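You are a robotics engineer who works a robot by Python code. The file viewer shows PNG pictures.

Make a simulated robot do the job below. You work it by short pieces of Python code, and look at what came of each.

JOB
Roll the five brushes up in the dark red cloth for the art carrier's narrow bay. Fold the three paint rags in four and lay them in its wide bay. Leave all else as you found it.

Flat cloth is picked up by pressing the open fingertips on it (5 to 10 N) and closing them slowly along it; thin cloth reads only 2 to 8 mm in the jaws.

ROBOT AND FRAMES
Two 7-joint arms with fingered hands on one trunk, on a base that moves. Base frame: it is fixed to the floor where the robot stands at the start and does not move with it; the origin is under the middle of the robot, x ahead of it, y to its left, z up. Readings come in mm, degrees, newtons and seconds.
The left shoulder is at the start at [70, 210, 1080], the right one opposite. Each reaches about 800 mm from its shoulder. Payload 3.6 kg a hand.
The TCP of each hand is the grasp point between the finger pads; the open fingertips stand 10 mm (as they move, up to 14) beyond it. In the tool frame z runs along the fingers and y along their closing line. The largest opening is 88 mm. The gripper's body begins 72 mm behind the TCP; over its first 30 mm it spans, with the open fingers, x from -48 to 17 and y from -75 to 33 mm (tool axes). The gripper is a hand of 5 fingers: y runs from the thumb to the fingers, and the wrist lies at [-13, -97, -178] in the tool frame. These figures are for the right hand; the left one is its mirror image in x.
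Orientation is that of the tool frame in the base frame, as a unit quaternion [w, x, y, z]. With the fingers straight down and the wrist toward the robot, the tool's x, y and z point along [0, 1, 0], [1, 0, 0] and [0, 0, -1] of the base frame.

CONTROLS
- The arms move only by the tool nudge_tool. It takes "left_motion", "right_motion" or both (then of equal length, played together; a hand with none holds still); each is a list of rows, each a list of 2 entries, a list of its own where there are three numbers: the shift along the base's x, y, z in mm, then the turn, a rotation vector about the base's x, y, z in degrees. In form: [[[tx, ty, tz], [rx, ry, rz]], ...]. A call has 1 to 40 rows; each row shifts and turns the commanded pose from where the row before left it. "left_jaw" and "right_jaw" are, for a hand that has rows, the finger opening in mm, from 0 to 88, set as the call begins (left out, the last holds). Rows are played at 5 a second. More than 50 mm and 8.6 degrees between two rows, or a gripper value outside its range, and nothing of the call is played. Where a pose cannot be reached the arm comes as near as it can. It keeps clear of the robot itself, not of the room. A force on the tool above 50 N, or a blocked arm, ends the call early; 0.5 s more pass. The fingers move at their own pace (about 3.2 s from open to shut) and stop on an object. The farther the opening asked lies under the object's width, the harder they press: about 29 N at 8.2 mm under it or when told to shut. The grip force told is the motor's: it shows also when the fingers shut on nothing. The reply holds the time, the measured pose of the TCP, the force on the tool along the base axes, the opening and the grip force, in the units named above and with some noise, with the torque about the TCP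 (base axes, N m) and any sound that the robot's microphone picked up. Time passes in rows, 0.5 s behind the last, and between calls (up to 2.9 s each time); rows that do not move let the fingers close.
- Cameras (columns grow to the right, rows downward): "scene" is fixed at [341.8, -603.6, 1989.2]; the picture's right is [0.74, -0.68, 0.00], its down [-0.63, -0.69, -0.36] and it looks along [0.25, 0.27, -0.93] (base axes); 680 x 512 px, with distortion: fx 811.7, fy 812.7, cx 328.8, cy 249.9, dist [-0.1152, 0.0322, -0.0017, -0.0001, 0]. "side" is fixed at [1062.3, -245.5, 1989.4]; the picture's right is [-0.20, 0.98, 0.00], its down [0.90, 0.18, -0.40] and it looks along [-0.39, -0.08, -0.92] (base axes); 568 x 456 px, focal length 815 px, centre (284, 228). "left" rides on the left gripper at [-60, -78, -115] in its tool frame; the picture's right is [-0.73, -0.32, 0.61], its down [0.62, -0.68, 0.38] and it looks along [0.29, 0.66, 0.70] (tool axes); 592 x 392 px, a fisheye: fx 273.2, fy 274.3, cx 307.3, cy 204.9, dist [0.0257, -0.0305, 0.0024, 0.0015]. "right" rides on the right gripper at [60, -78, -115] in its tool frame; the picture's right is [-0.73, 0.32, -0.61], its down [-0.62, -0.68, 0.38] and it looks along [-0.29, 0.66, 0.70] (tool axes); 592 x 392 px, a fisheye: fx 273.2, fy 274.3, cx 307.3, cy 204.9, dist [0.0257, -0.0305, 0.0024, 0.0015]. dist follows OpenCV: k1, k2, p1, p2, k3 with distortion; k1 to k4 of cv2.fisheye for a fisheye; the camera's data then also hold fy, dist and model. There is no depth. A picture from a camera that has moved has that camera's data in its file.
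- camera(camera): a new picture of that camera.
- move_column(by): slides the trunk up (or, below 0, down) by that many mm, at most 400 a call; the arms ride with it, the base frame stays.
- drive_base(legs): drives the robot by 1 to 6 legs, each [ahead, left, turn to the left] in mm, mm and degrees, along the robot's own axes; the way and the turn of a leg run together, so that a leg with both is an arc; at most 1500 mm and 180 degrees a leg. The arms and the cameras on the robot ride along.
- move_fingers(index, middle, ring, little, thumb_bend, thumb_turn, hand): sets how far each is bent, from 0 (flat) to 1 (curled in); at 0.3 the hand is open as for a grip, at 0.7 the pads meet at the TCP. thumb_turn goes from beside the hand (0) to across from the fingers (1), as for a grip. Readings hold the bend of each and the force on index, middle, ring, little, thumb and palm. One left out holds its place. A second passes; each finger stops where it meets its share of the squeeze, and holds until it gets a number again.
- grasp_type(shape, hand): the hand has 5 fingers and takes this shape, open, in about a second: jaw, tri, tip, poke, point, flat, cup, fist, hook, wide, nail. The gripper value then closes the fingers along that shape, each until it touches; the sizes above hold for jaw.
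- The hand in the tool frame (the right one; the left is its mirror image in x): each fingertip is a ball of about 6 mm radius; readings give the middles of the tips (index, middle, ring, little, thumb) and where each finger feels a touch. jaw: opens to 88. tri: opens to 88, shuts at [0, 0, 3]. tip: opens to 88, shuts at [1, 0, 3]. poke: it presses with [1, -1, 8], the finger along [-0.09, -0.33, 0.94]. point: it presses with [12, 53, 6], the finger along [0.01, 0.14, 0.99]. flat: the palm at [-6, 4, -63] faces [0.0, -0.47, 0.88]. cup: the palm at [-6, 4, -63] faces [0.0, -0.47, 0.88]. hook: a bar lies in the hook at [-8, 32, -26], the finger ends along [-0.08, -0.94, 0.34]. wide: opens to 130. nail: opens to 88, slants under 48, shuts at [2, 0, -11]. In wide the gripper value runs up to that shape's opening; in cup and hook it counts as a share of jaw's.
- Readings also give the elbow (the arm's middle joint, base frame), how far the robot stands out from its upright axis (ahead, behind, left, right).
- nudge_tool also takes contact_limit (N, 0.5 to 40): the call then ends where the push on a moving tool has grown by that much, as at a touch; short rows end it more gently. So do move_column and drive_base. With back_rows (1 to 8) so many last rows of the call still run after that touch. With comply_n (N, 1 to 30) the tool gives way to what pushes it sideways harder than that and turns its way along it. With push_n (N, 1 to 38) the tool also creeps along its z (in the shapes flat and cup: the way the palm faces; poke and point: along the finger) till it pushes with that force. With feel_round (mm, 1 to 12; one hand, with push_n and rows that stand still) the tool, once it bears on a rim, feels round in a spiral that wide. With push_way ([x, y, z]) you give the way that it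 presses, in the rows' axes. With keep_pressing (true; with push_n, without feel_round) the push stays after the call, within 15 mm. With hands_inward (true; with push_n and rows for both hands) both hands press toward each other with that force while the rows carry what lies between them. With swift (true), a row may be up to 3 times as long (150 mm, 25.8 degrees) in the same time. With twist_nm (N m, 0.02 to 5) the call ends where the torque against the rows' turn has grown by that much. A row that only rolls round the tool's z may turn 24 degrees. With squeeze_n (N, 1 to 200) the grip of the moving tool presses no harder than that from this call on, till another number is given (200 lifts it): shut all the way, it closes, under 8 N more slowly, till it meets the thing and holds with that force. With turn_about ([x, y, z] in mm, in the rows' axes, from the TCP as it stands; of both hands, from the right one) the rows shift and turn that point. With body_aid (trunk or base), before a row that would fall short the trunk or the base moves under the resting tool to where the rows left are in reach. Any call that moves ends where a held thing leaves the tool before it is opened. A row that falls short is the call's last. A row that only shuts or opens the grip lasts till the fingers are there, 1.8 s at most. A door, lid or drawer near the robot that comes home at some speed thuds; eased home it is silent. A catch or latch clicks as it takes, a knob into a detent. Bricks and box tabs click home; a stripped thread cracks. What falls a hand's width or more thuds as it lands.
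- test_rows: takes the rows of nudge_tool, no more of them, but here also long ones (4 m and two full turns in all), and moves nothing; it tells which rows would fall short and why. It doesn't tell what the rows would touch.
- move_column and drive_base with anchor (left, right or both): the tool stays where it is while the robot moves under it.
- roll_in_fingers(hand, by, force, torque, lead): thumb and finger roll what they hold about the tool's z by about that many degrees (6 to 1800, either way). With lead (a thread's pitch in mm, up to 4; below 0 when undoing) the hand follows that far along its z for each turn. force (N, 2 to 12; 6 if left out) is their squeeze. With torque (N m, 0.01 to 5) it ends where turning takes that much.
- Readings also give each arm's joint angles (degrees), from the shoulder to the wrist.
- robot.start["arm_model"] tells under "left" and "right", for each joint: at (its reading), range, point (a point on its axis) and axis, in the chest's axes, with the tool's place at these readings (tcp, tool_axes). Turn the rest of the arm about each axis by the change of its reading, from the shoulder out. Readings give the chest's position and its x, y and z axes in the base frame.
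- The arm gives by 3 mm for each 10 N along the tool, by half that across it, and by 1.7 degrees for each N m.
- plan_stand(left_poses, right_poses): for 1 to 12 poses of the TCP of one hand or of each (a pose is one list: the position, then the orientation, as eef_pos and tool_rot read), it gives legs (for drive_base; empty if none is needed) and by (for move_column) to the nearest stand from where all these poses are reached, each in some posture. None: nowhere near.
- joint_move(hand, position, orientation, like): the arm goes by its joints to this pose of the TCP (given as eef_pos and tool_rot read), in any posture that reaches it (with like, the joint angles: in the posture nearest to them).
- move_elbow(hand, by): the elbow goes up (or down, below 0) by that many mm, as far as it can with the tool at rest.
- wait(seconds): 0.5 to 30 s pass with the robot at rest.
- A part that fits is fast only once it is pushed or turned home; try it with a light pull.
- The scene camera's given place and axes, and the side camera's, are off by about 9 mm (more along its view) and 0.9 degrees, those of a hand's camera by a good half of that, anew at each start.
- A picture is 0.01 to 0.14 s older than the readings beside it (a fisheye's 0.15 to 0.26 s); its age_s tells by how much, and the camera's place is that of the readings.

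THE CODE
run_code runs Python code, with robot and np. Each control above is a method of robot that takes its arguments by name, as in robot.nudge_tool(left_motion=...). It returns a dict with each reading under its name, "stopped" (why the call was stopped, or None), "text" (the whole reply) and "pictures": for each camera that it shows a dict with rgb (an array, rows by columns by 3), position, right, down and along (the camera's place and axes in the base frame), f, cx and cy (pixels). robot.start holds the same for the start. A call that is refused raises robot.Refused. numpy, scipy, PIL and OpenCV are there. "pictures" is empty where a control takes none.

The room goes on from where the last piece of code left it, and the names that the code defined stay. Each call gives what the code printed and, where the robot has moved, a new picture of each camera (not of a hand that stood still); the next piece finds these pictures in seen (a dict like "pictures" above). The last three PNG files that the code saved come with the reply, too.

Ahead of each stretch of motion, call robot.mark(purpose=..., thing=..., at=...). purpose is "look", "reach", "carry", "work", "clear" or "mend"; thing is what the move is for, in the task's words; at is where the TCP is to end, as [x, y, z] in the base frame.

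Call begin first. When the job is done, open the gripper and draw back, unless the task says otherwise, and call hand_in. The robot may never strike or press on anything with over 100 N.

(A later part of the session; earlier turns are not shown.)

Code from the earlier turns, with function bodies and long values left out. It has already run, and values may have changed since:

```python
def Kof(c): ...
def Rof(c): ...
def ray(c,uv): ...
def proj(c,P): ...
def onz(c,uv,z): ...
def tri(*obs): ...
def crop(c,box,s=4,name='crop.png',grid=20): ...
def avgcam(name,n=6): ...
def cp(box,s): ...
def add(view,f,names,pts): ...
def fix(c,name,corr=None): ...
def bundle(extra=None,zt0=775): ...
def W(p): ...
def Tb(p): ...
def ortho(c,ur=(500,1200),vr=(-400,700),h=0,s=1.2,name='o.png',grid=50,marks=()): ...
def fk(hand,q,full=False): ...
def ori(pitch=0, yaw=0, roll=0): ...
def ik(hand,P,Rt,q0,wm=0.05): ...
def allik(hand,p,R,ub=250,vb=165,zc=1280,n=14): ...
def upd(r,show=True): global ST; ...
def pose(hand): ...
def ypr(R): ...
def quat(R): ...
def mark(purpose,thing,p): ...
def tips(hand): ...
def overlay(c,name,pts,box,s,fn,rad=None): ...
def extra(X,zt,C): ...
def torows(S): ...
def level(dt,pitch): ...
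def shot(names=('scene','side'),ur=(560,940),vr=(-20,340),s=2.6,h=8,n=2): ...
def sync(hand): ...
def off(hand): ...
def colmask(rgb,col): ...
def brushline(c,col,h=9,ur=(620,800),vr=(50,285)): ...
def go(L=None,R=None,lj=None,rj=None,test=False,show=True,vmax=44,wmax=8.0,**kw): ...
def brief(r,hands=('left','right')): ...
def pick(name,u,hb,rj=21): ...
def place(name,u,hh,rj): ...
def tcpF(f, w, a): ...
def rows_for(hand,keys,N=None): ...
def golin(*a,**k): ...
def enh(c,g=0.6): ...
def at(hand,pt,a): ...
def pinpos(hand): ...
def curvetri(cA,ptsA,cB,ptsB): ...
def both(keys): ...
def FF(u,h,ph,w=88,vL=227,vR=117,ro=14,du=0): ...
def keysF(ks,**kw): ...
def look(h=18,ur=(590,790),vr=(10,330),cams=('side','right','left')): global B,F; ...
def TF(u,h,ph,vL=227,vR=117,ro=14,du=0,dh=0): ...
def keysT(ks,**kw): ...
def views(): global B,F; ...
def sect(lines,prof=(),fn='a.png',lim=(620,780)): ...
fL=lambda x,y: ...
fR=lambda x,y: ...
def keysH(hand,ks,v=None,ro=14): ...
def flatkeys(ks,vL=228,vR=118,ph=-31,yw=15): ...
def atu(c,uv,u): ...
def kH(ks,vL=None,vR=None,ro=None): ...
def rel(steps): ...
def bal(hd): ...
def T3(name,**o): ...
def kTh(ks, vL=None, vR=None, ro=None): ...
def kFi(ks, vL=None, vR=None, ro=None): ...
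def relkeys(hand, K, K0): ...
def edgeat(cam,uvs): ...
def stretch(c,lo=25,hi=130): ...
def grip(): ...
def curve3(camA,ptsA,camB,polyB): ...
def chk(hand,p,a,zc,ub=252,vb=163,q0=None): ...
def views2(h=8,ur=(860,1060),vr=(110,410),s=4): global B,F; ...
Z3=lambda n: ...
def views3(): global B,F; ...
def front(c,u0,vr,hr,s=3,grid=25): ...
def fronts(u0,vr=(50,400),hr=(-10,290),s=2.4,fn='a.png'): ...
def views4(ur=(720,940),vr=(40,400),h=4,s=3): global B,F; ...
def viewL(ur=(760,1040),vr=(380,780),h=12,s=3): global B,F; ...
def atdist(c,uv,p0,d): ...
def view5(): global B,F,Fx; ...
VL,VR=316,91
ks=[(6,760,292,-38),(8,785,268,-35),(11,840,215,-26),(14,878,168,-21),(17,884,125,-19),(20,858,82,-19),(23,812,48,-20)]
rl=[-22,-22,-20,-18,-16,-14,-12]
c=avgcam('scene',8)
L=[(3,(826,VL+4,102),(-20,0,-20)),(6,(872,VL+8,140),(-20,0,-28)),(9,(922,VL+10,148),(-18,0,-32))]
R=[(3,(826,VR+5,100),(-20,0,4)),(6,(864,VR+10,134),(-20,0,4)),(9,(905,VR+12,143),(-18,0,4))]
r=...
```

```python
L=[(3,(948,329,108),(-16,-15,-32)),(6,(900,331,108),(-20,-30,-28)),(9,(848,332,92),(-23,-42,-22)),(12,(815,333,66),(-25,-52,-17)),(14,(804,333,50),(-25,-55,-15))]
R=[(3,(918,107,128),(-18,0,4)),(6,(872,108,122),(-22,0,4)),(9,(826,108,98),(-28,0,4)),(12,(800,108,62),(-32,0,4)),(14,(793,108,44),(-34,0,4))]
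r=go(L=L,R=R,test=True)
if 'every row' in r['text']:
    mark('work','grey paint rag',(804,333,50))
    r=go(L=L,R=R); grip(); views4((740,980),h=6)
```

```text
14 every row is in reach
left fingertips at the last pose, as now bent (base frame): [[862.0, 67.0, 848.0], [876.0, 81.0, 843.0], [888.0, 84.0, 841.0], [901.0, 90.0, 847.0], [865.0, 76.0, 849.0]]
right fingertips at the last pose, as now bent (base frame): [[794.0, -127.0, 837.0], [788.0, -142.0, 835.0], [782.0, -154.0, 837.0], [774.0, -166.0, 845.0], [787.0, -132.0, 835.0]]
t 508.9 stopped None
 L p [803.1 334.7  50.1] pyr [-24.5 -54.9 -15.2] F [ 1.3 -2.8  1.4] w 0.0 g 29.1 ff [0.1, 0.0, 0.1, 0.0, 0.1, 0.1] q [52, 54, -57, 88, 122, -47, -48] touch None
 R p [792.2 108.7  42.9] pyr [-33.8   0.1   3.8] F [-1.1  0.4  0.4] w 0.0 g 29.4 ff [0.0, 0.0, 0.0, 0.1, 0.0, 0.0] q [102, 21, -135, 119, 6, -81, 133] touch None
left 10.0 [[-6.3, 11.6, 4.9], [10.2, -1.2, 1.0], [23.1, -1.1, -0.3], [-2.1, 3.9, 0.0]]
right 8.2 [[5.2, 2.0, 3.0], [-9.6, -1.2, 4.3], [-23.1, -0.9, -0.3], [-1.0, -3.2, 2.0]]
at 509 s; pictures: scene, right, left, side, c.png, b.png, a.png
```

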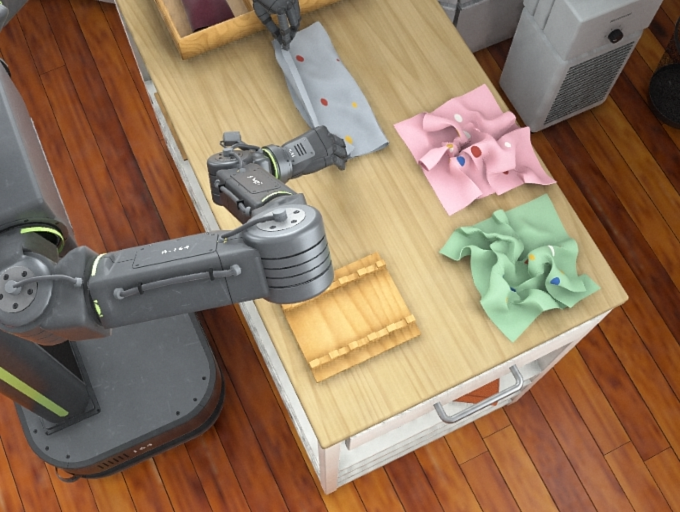

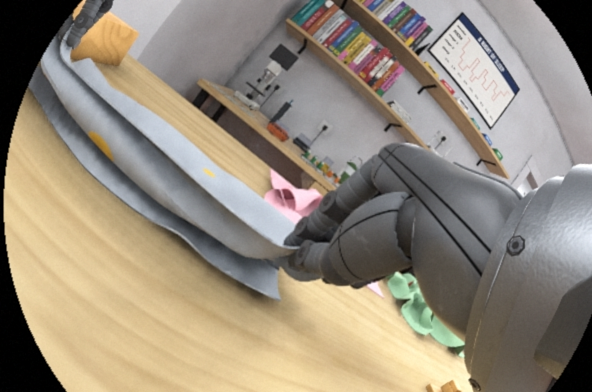

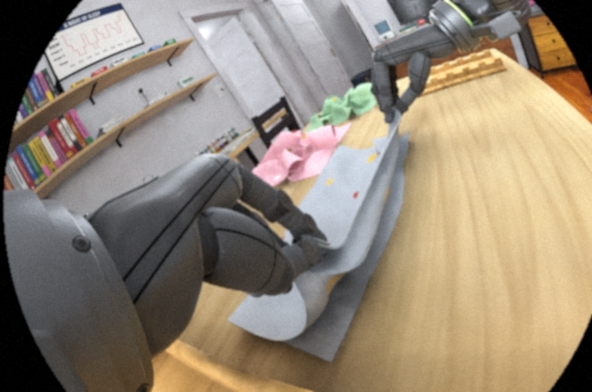

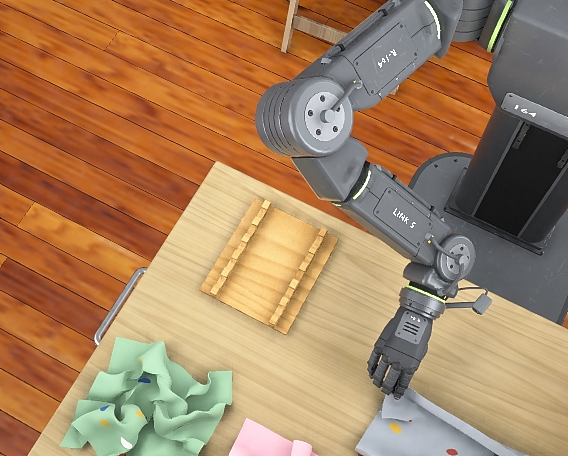

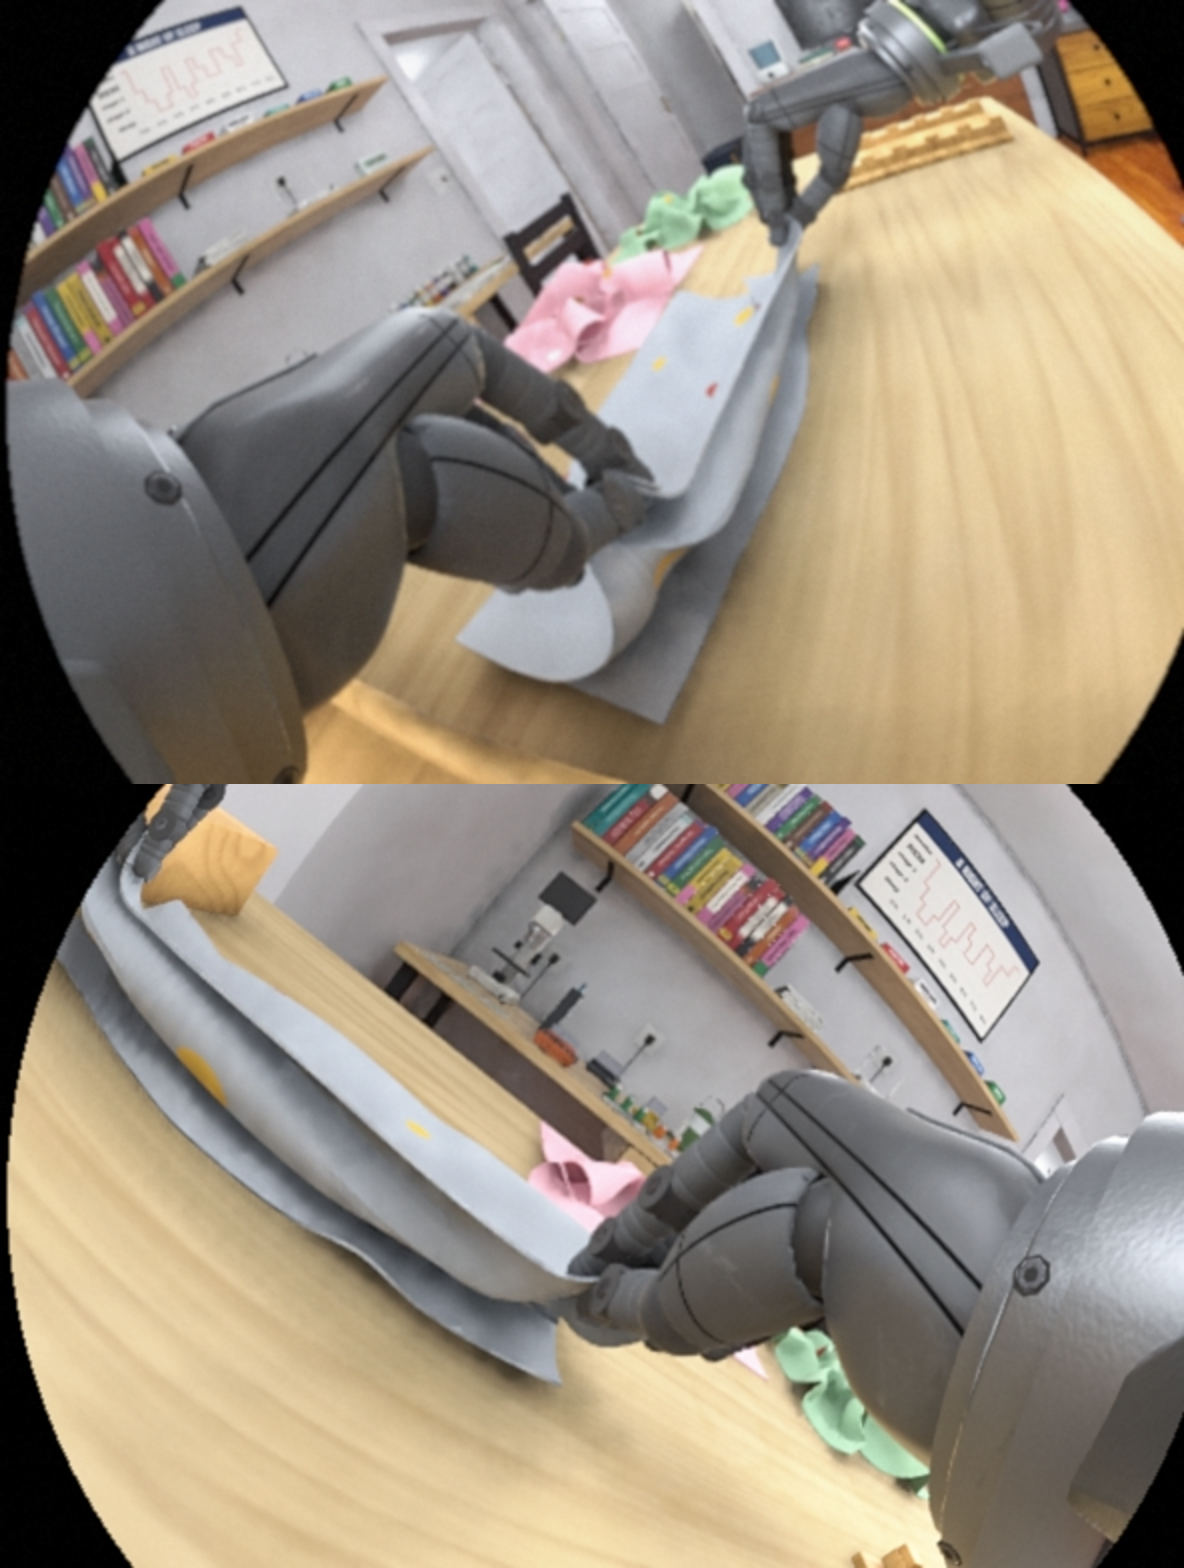

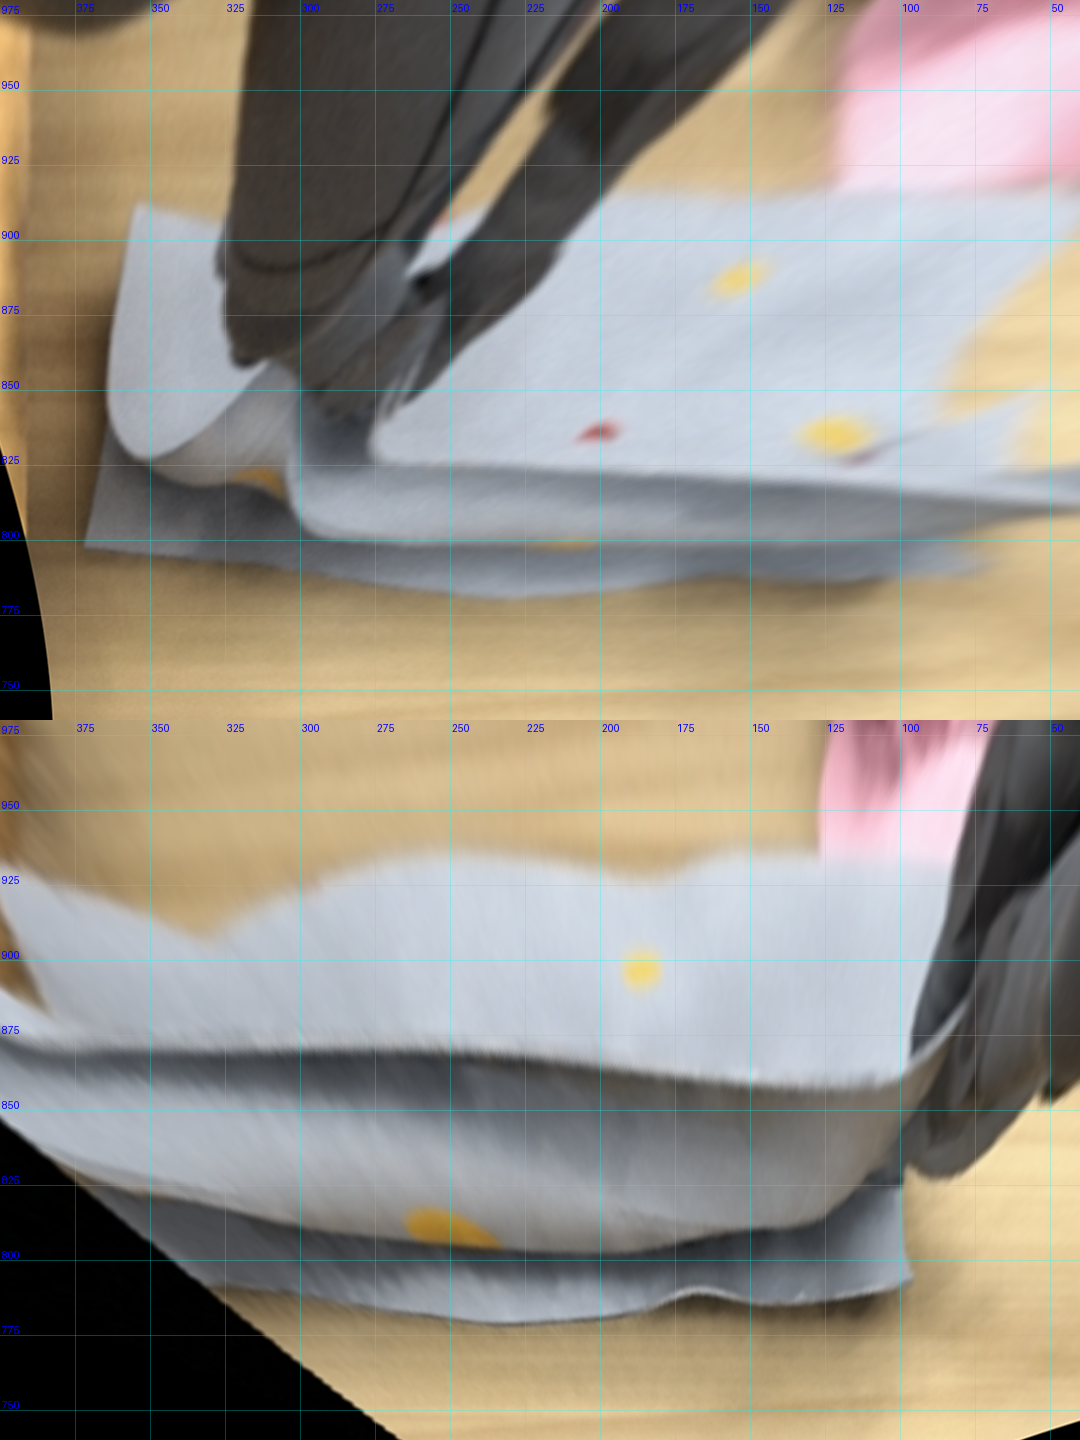

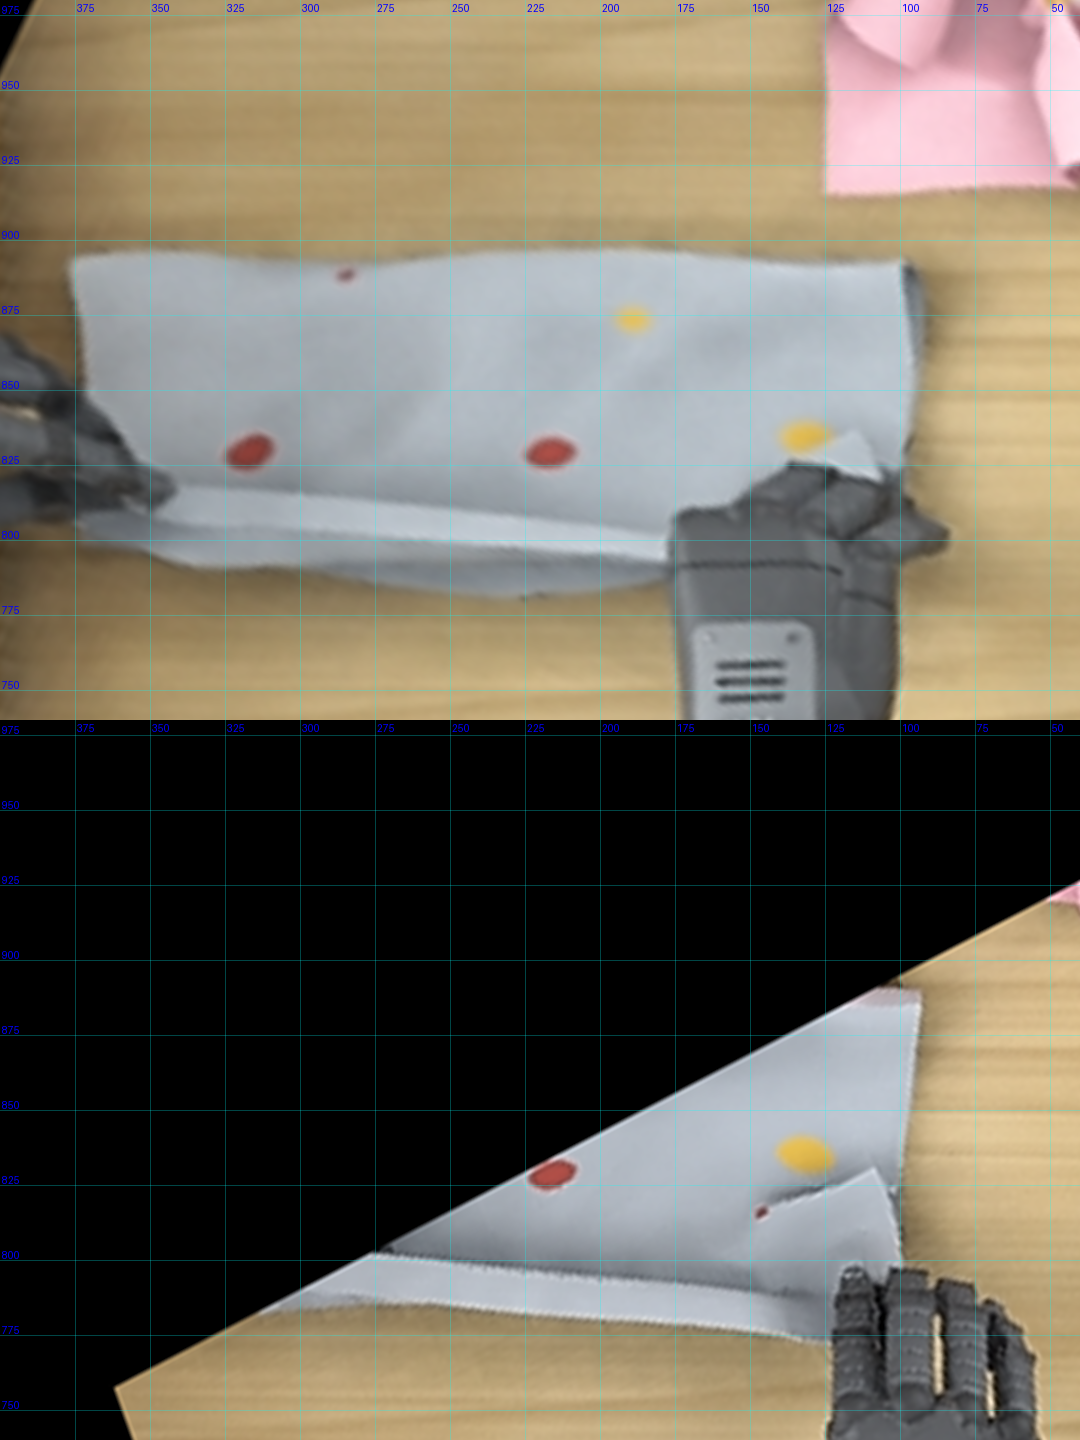

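```python
aL=(-25,-55,-15)
L=[(3,(828,333,104),aL),(6,(885,332,138),aL),(9,(938,331,122),aL),(11,(936,331,96),aL),(14,(905,332,62),aL),(17,(855,333,44),aL),(20,(812,333,40),aL)]
R=[(3,(815,108,102),(-31,0,4)),(6,(865,108,140),(-26,0,4)),(9,(910,108,136),(-22,0,4)),(11,(908,108,112),(-22,0,4)),(14,(879,108,75),(-27,0,4)),(17,(834,108,46),(-32,0,4)),(20,(797,108,34),(-34,0,4))]
r=go(L=L,R=R,test=True)
if 'every row' in r['text']:
    mark('mend','grey paint rag',(812,333,40))
    r=go(L=L,R=R); grip(); views4((740,980),h=6)
```

```text
20 every row is in reach
left fingertips at the last pose, as now bent (base frame): [[870.0, 64.0, 838.0], [883.0, 81.0, 832.0], [896.0, 83.0, 830.0], [909.0, 89.0, 837.0], [873.0, 74.0, 839.0]]
right fingertips at the last pose, as now bent (base frame): [[798.0, -128.0, 828.0], [792.0, -143.0, 824.0], [786.0, -155.0, 827.0], [778.0, -167.0, 835.0], [790.0, -133.0, 825.0]]
t 513.4 stopped None
 L p [811.2 334.7  40.1] pyr [-24.6 -54.9 -15.2] F [ 1. -3.  0.] w 0.0 g 29.1 ff [0.0, 0.1, 0.0, 0.1, 0.0, 0.1] q [50, 52, -56, 85, 121, -48, -50] touch None
 R p [796.4 108.6  33. ] pyr [-33.7  -0.2   4. ] F [-0.   0.8  0.2] w 0.0 g 29.0 ff [0.0, 0.0, 0.0, 0.0, 0.1, 0.0] q [94, 25, -128, 117, 2, -81, 126] touch None
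left 10.0 [[-6.3, 11.6, 4.9], [10.2, -1.2, 1.0], [23.1, -1.1, -0.3], [-2.1, 3.9, 0.0]]
right 8.2 [[5.2, 2.0, 3.0], [-9.6, -1.2, 4.3], [-23.1, -0.9, -0.3], [-1.0, -3.2, 2.0]]
at 513 s; pictures: scene, right, left, side, c.png, b.png, a.png
```

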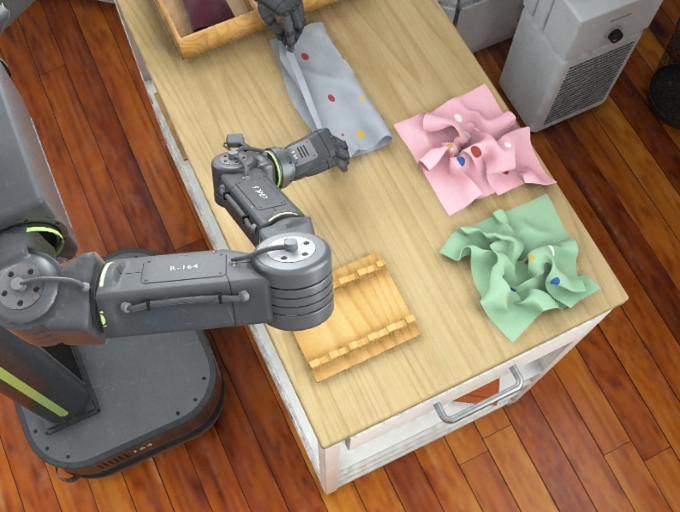

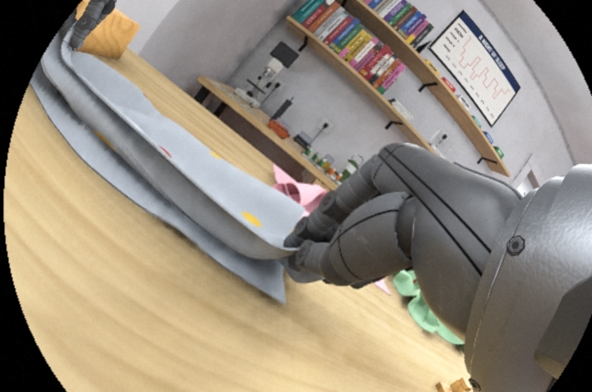

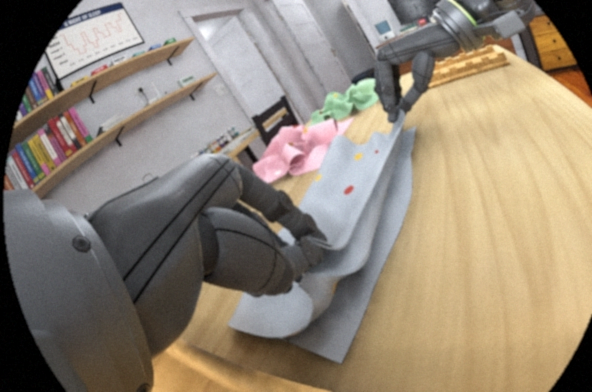

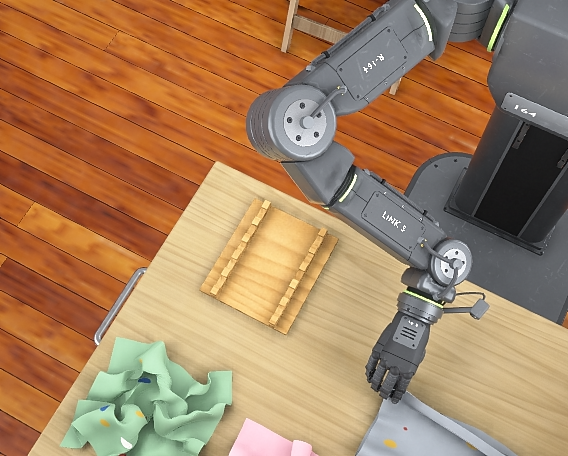

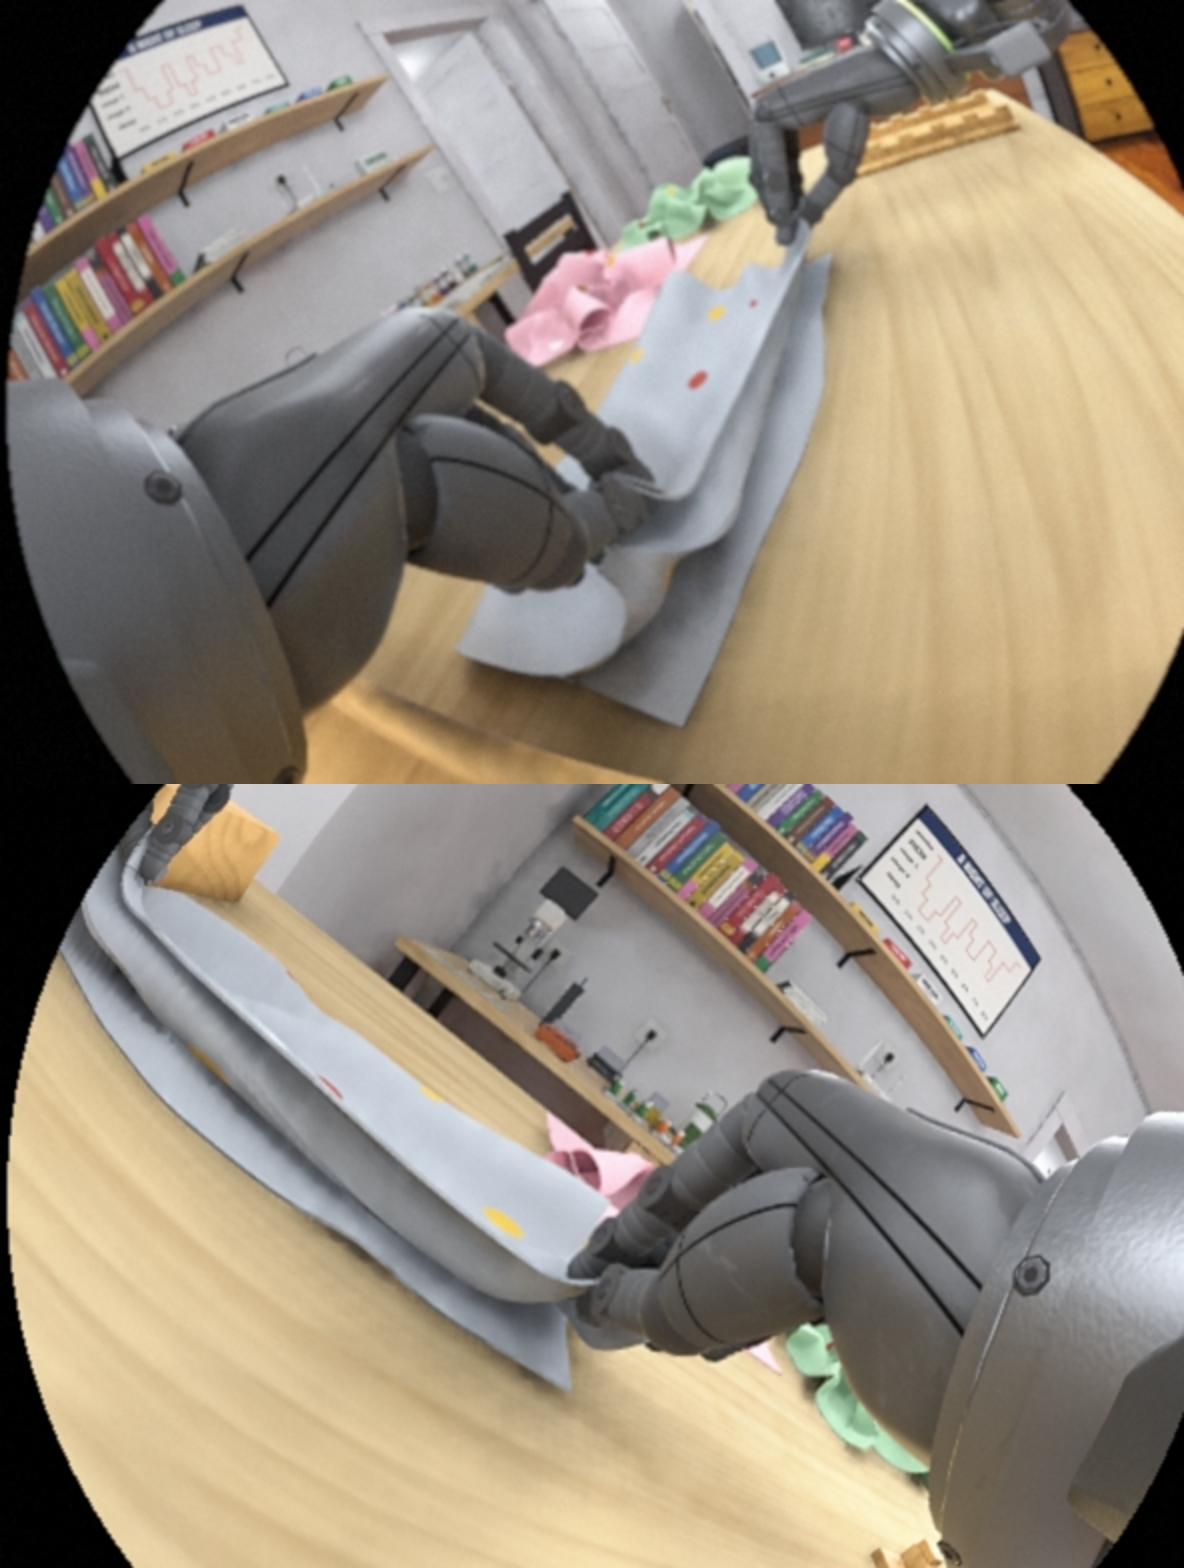

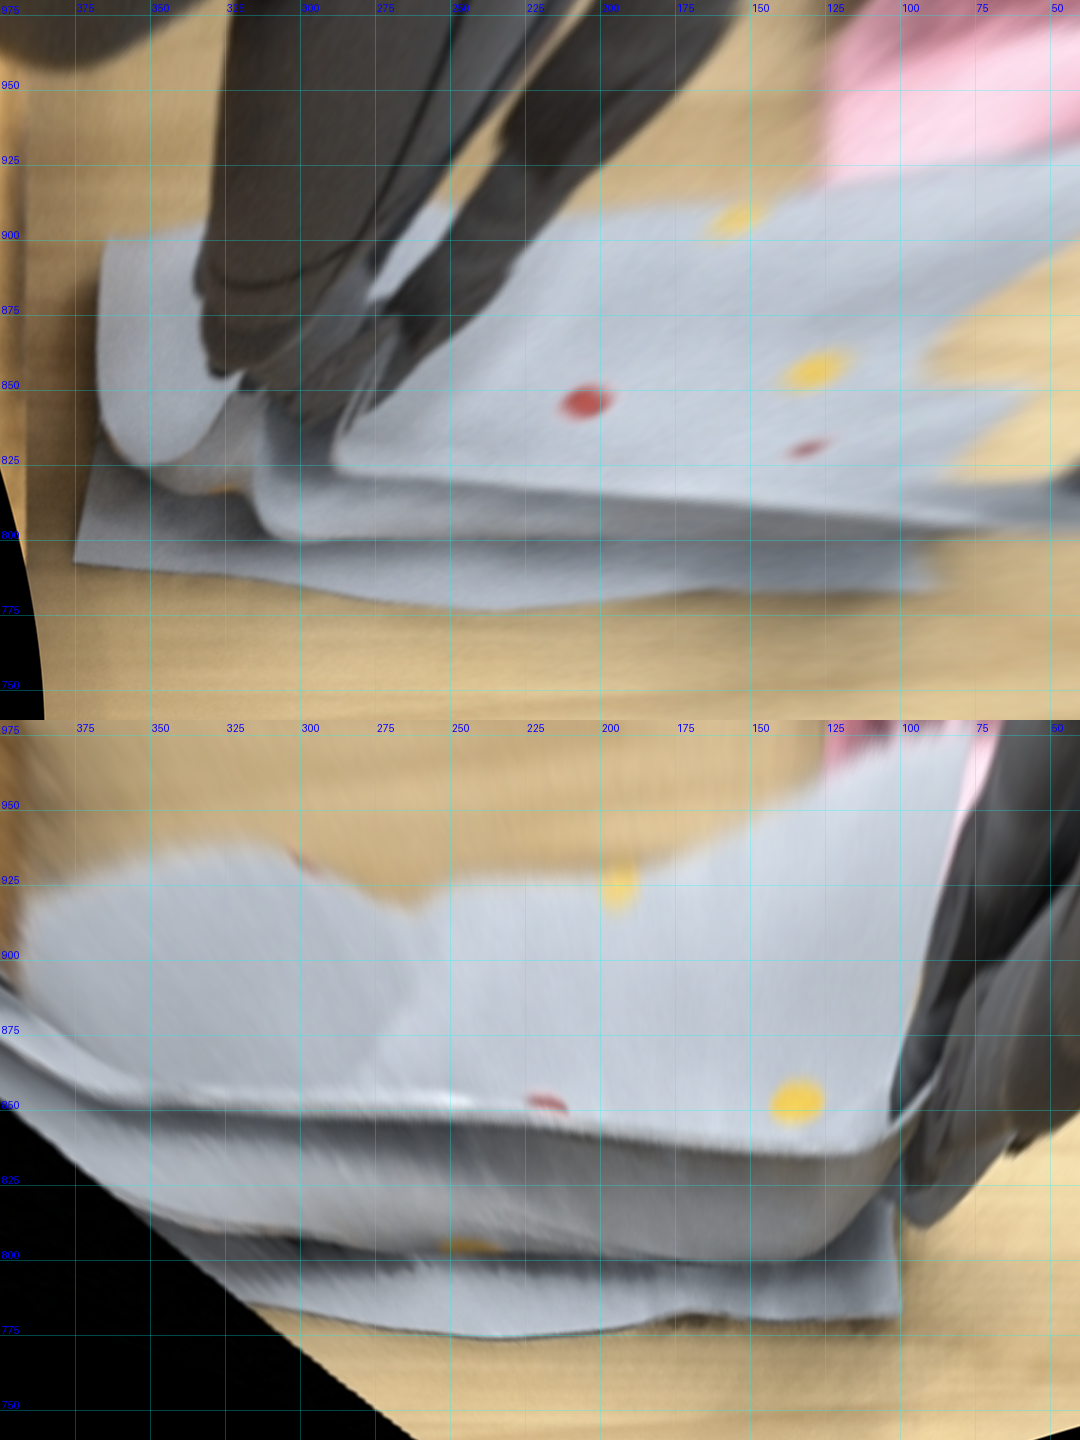

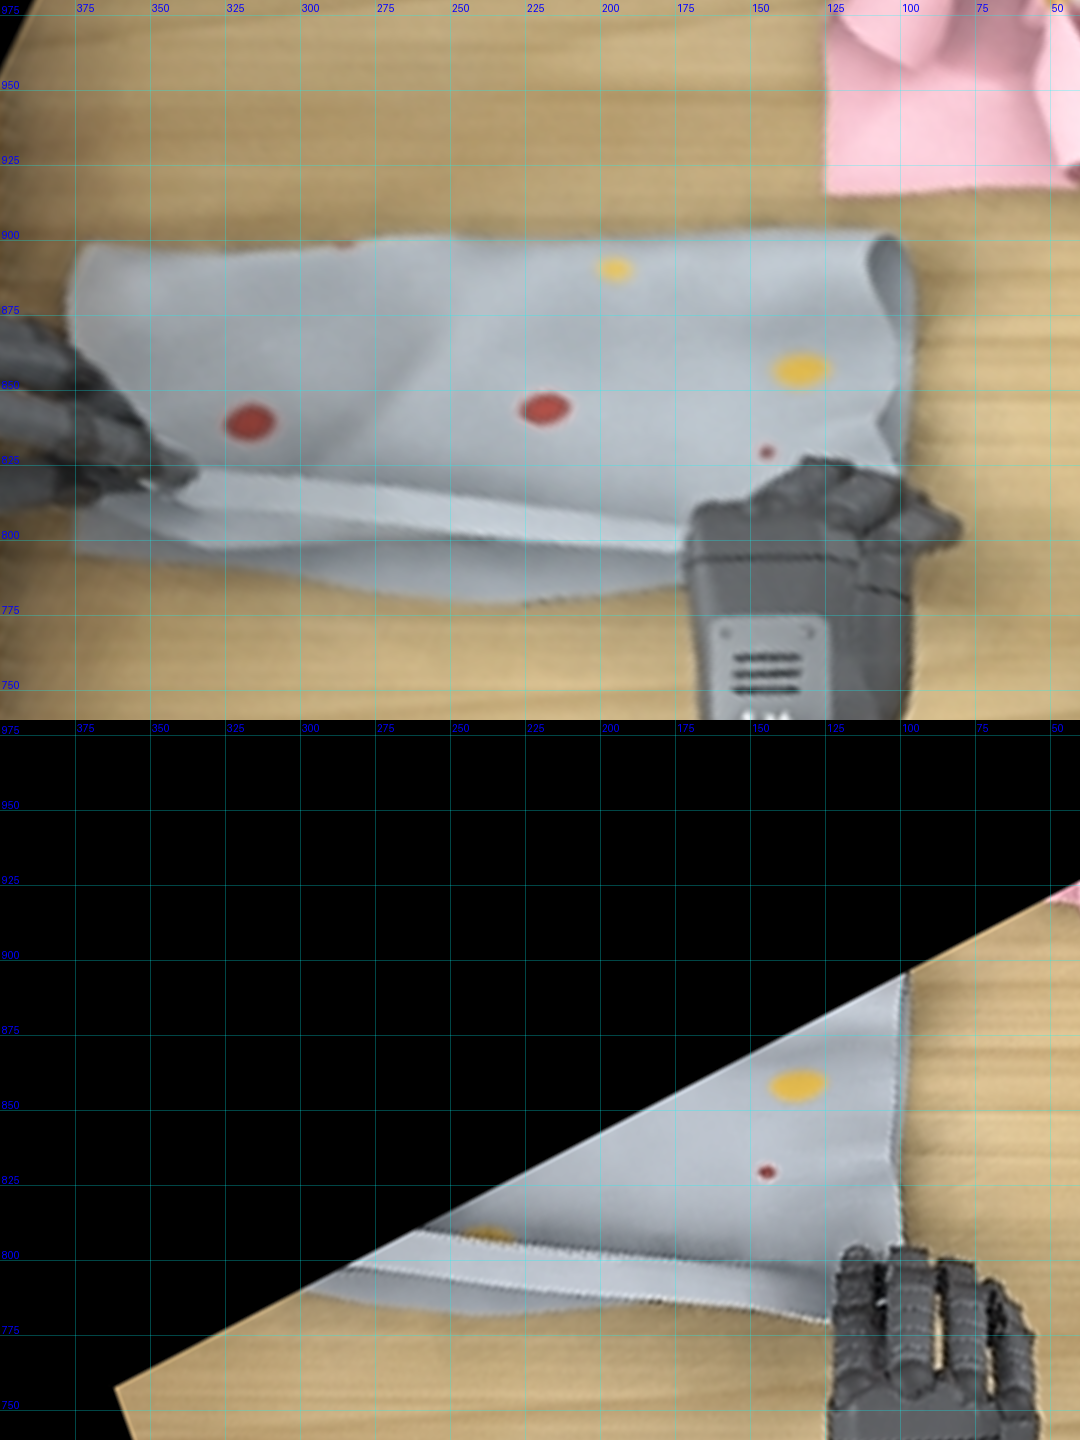

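```python
L=[(3,(868,331,105),aL),(6,(936,330,108),aL),(8,(925,330,76),aL),(10,(890,331,56),aL),(13,(858,332,48),aL)]
R=[(3,(835,110,100),(-30,0,4)),(6,(902,110,118),(-23,0,4)),(8,(890,110,84),(-26,0,4)),(10,(852,110,54),(-30,0,4)),(13,(816,110,38),(-34,0,4))]
r=go(L=L,R=R,test=True)
if 'every row' in r['text']:
    mark('mend','grey paint rag',(858,332,48))
    r=go(L=L,R=R); grip(); views4((740,980),h=6)
```

```text
13 every row is in reach
left fingertips at the last pose, as now bent (base frame): [[913.0, 50.0, 846.0], [927.0, 66.0, 840.0], [939.0, 68.0, 838.0], [952.0, 74.0, 845.0], [917.0, 60.0, 847.0]]
right fingertips at the last pose, as now bent (base frame): [[816.0, -132.0, 832.0], [810.0, -147.0, 829.0], [805.0, -159.0, 831.0], [797.0, -171.0, 839.0], [809.0, -137.0, 829.0]]
t 516.6 stopped None
 L p [857.6 333.5  47.8] pyr [-24.7 -54.9 -15.1] F [ 1.  -3.3  0.4] w 0.0 g 29.3 ff [0.0, 0.0, 0.0, 0.0, 0.1, 0.0] q [57, 44, -56, 71, 121, -54, -53] touch None
 R p [815.7 110.8  36.9] pyr [-33.8  -0.2   3.7] F [-0.   1.  -0.1] w 0.0 g 29.4 ff [0.1, 0.0, 0.0, 0.0, 0.0, 0.0] q [93, 26, -125, 114, 3, -78, 123] touch None
left 10.0 [[-6.3, 11.6, 4.9], [10.2, -1.2, 1.0], [23.1, -1.1, -0.3], [-2.1, 3.9, 0.0]]
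right 8.2 [[5.2, 2.0, 3.0], [-9.6, -1.2, 4.3], [-23.1, -0.9, -0.3], [-1.0, -3.2, 2.0]]
at 517 s; pictures: scene, right, left, side, c.png, b.png, a.png
```

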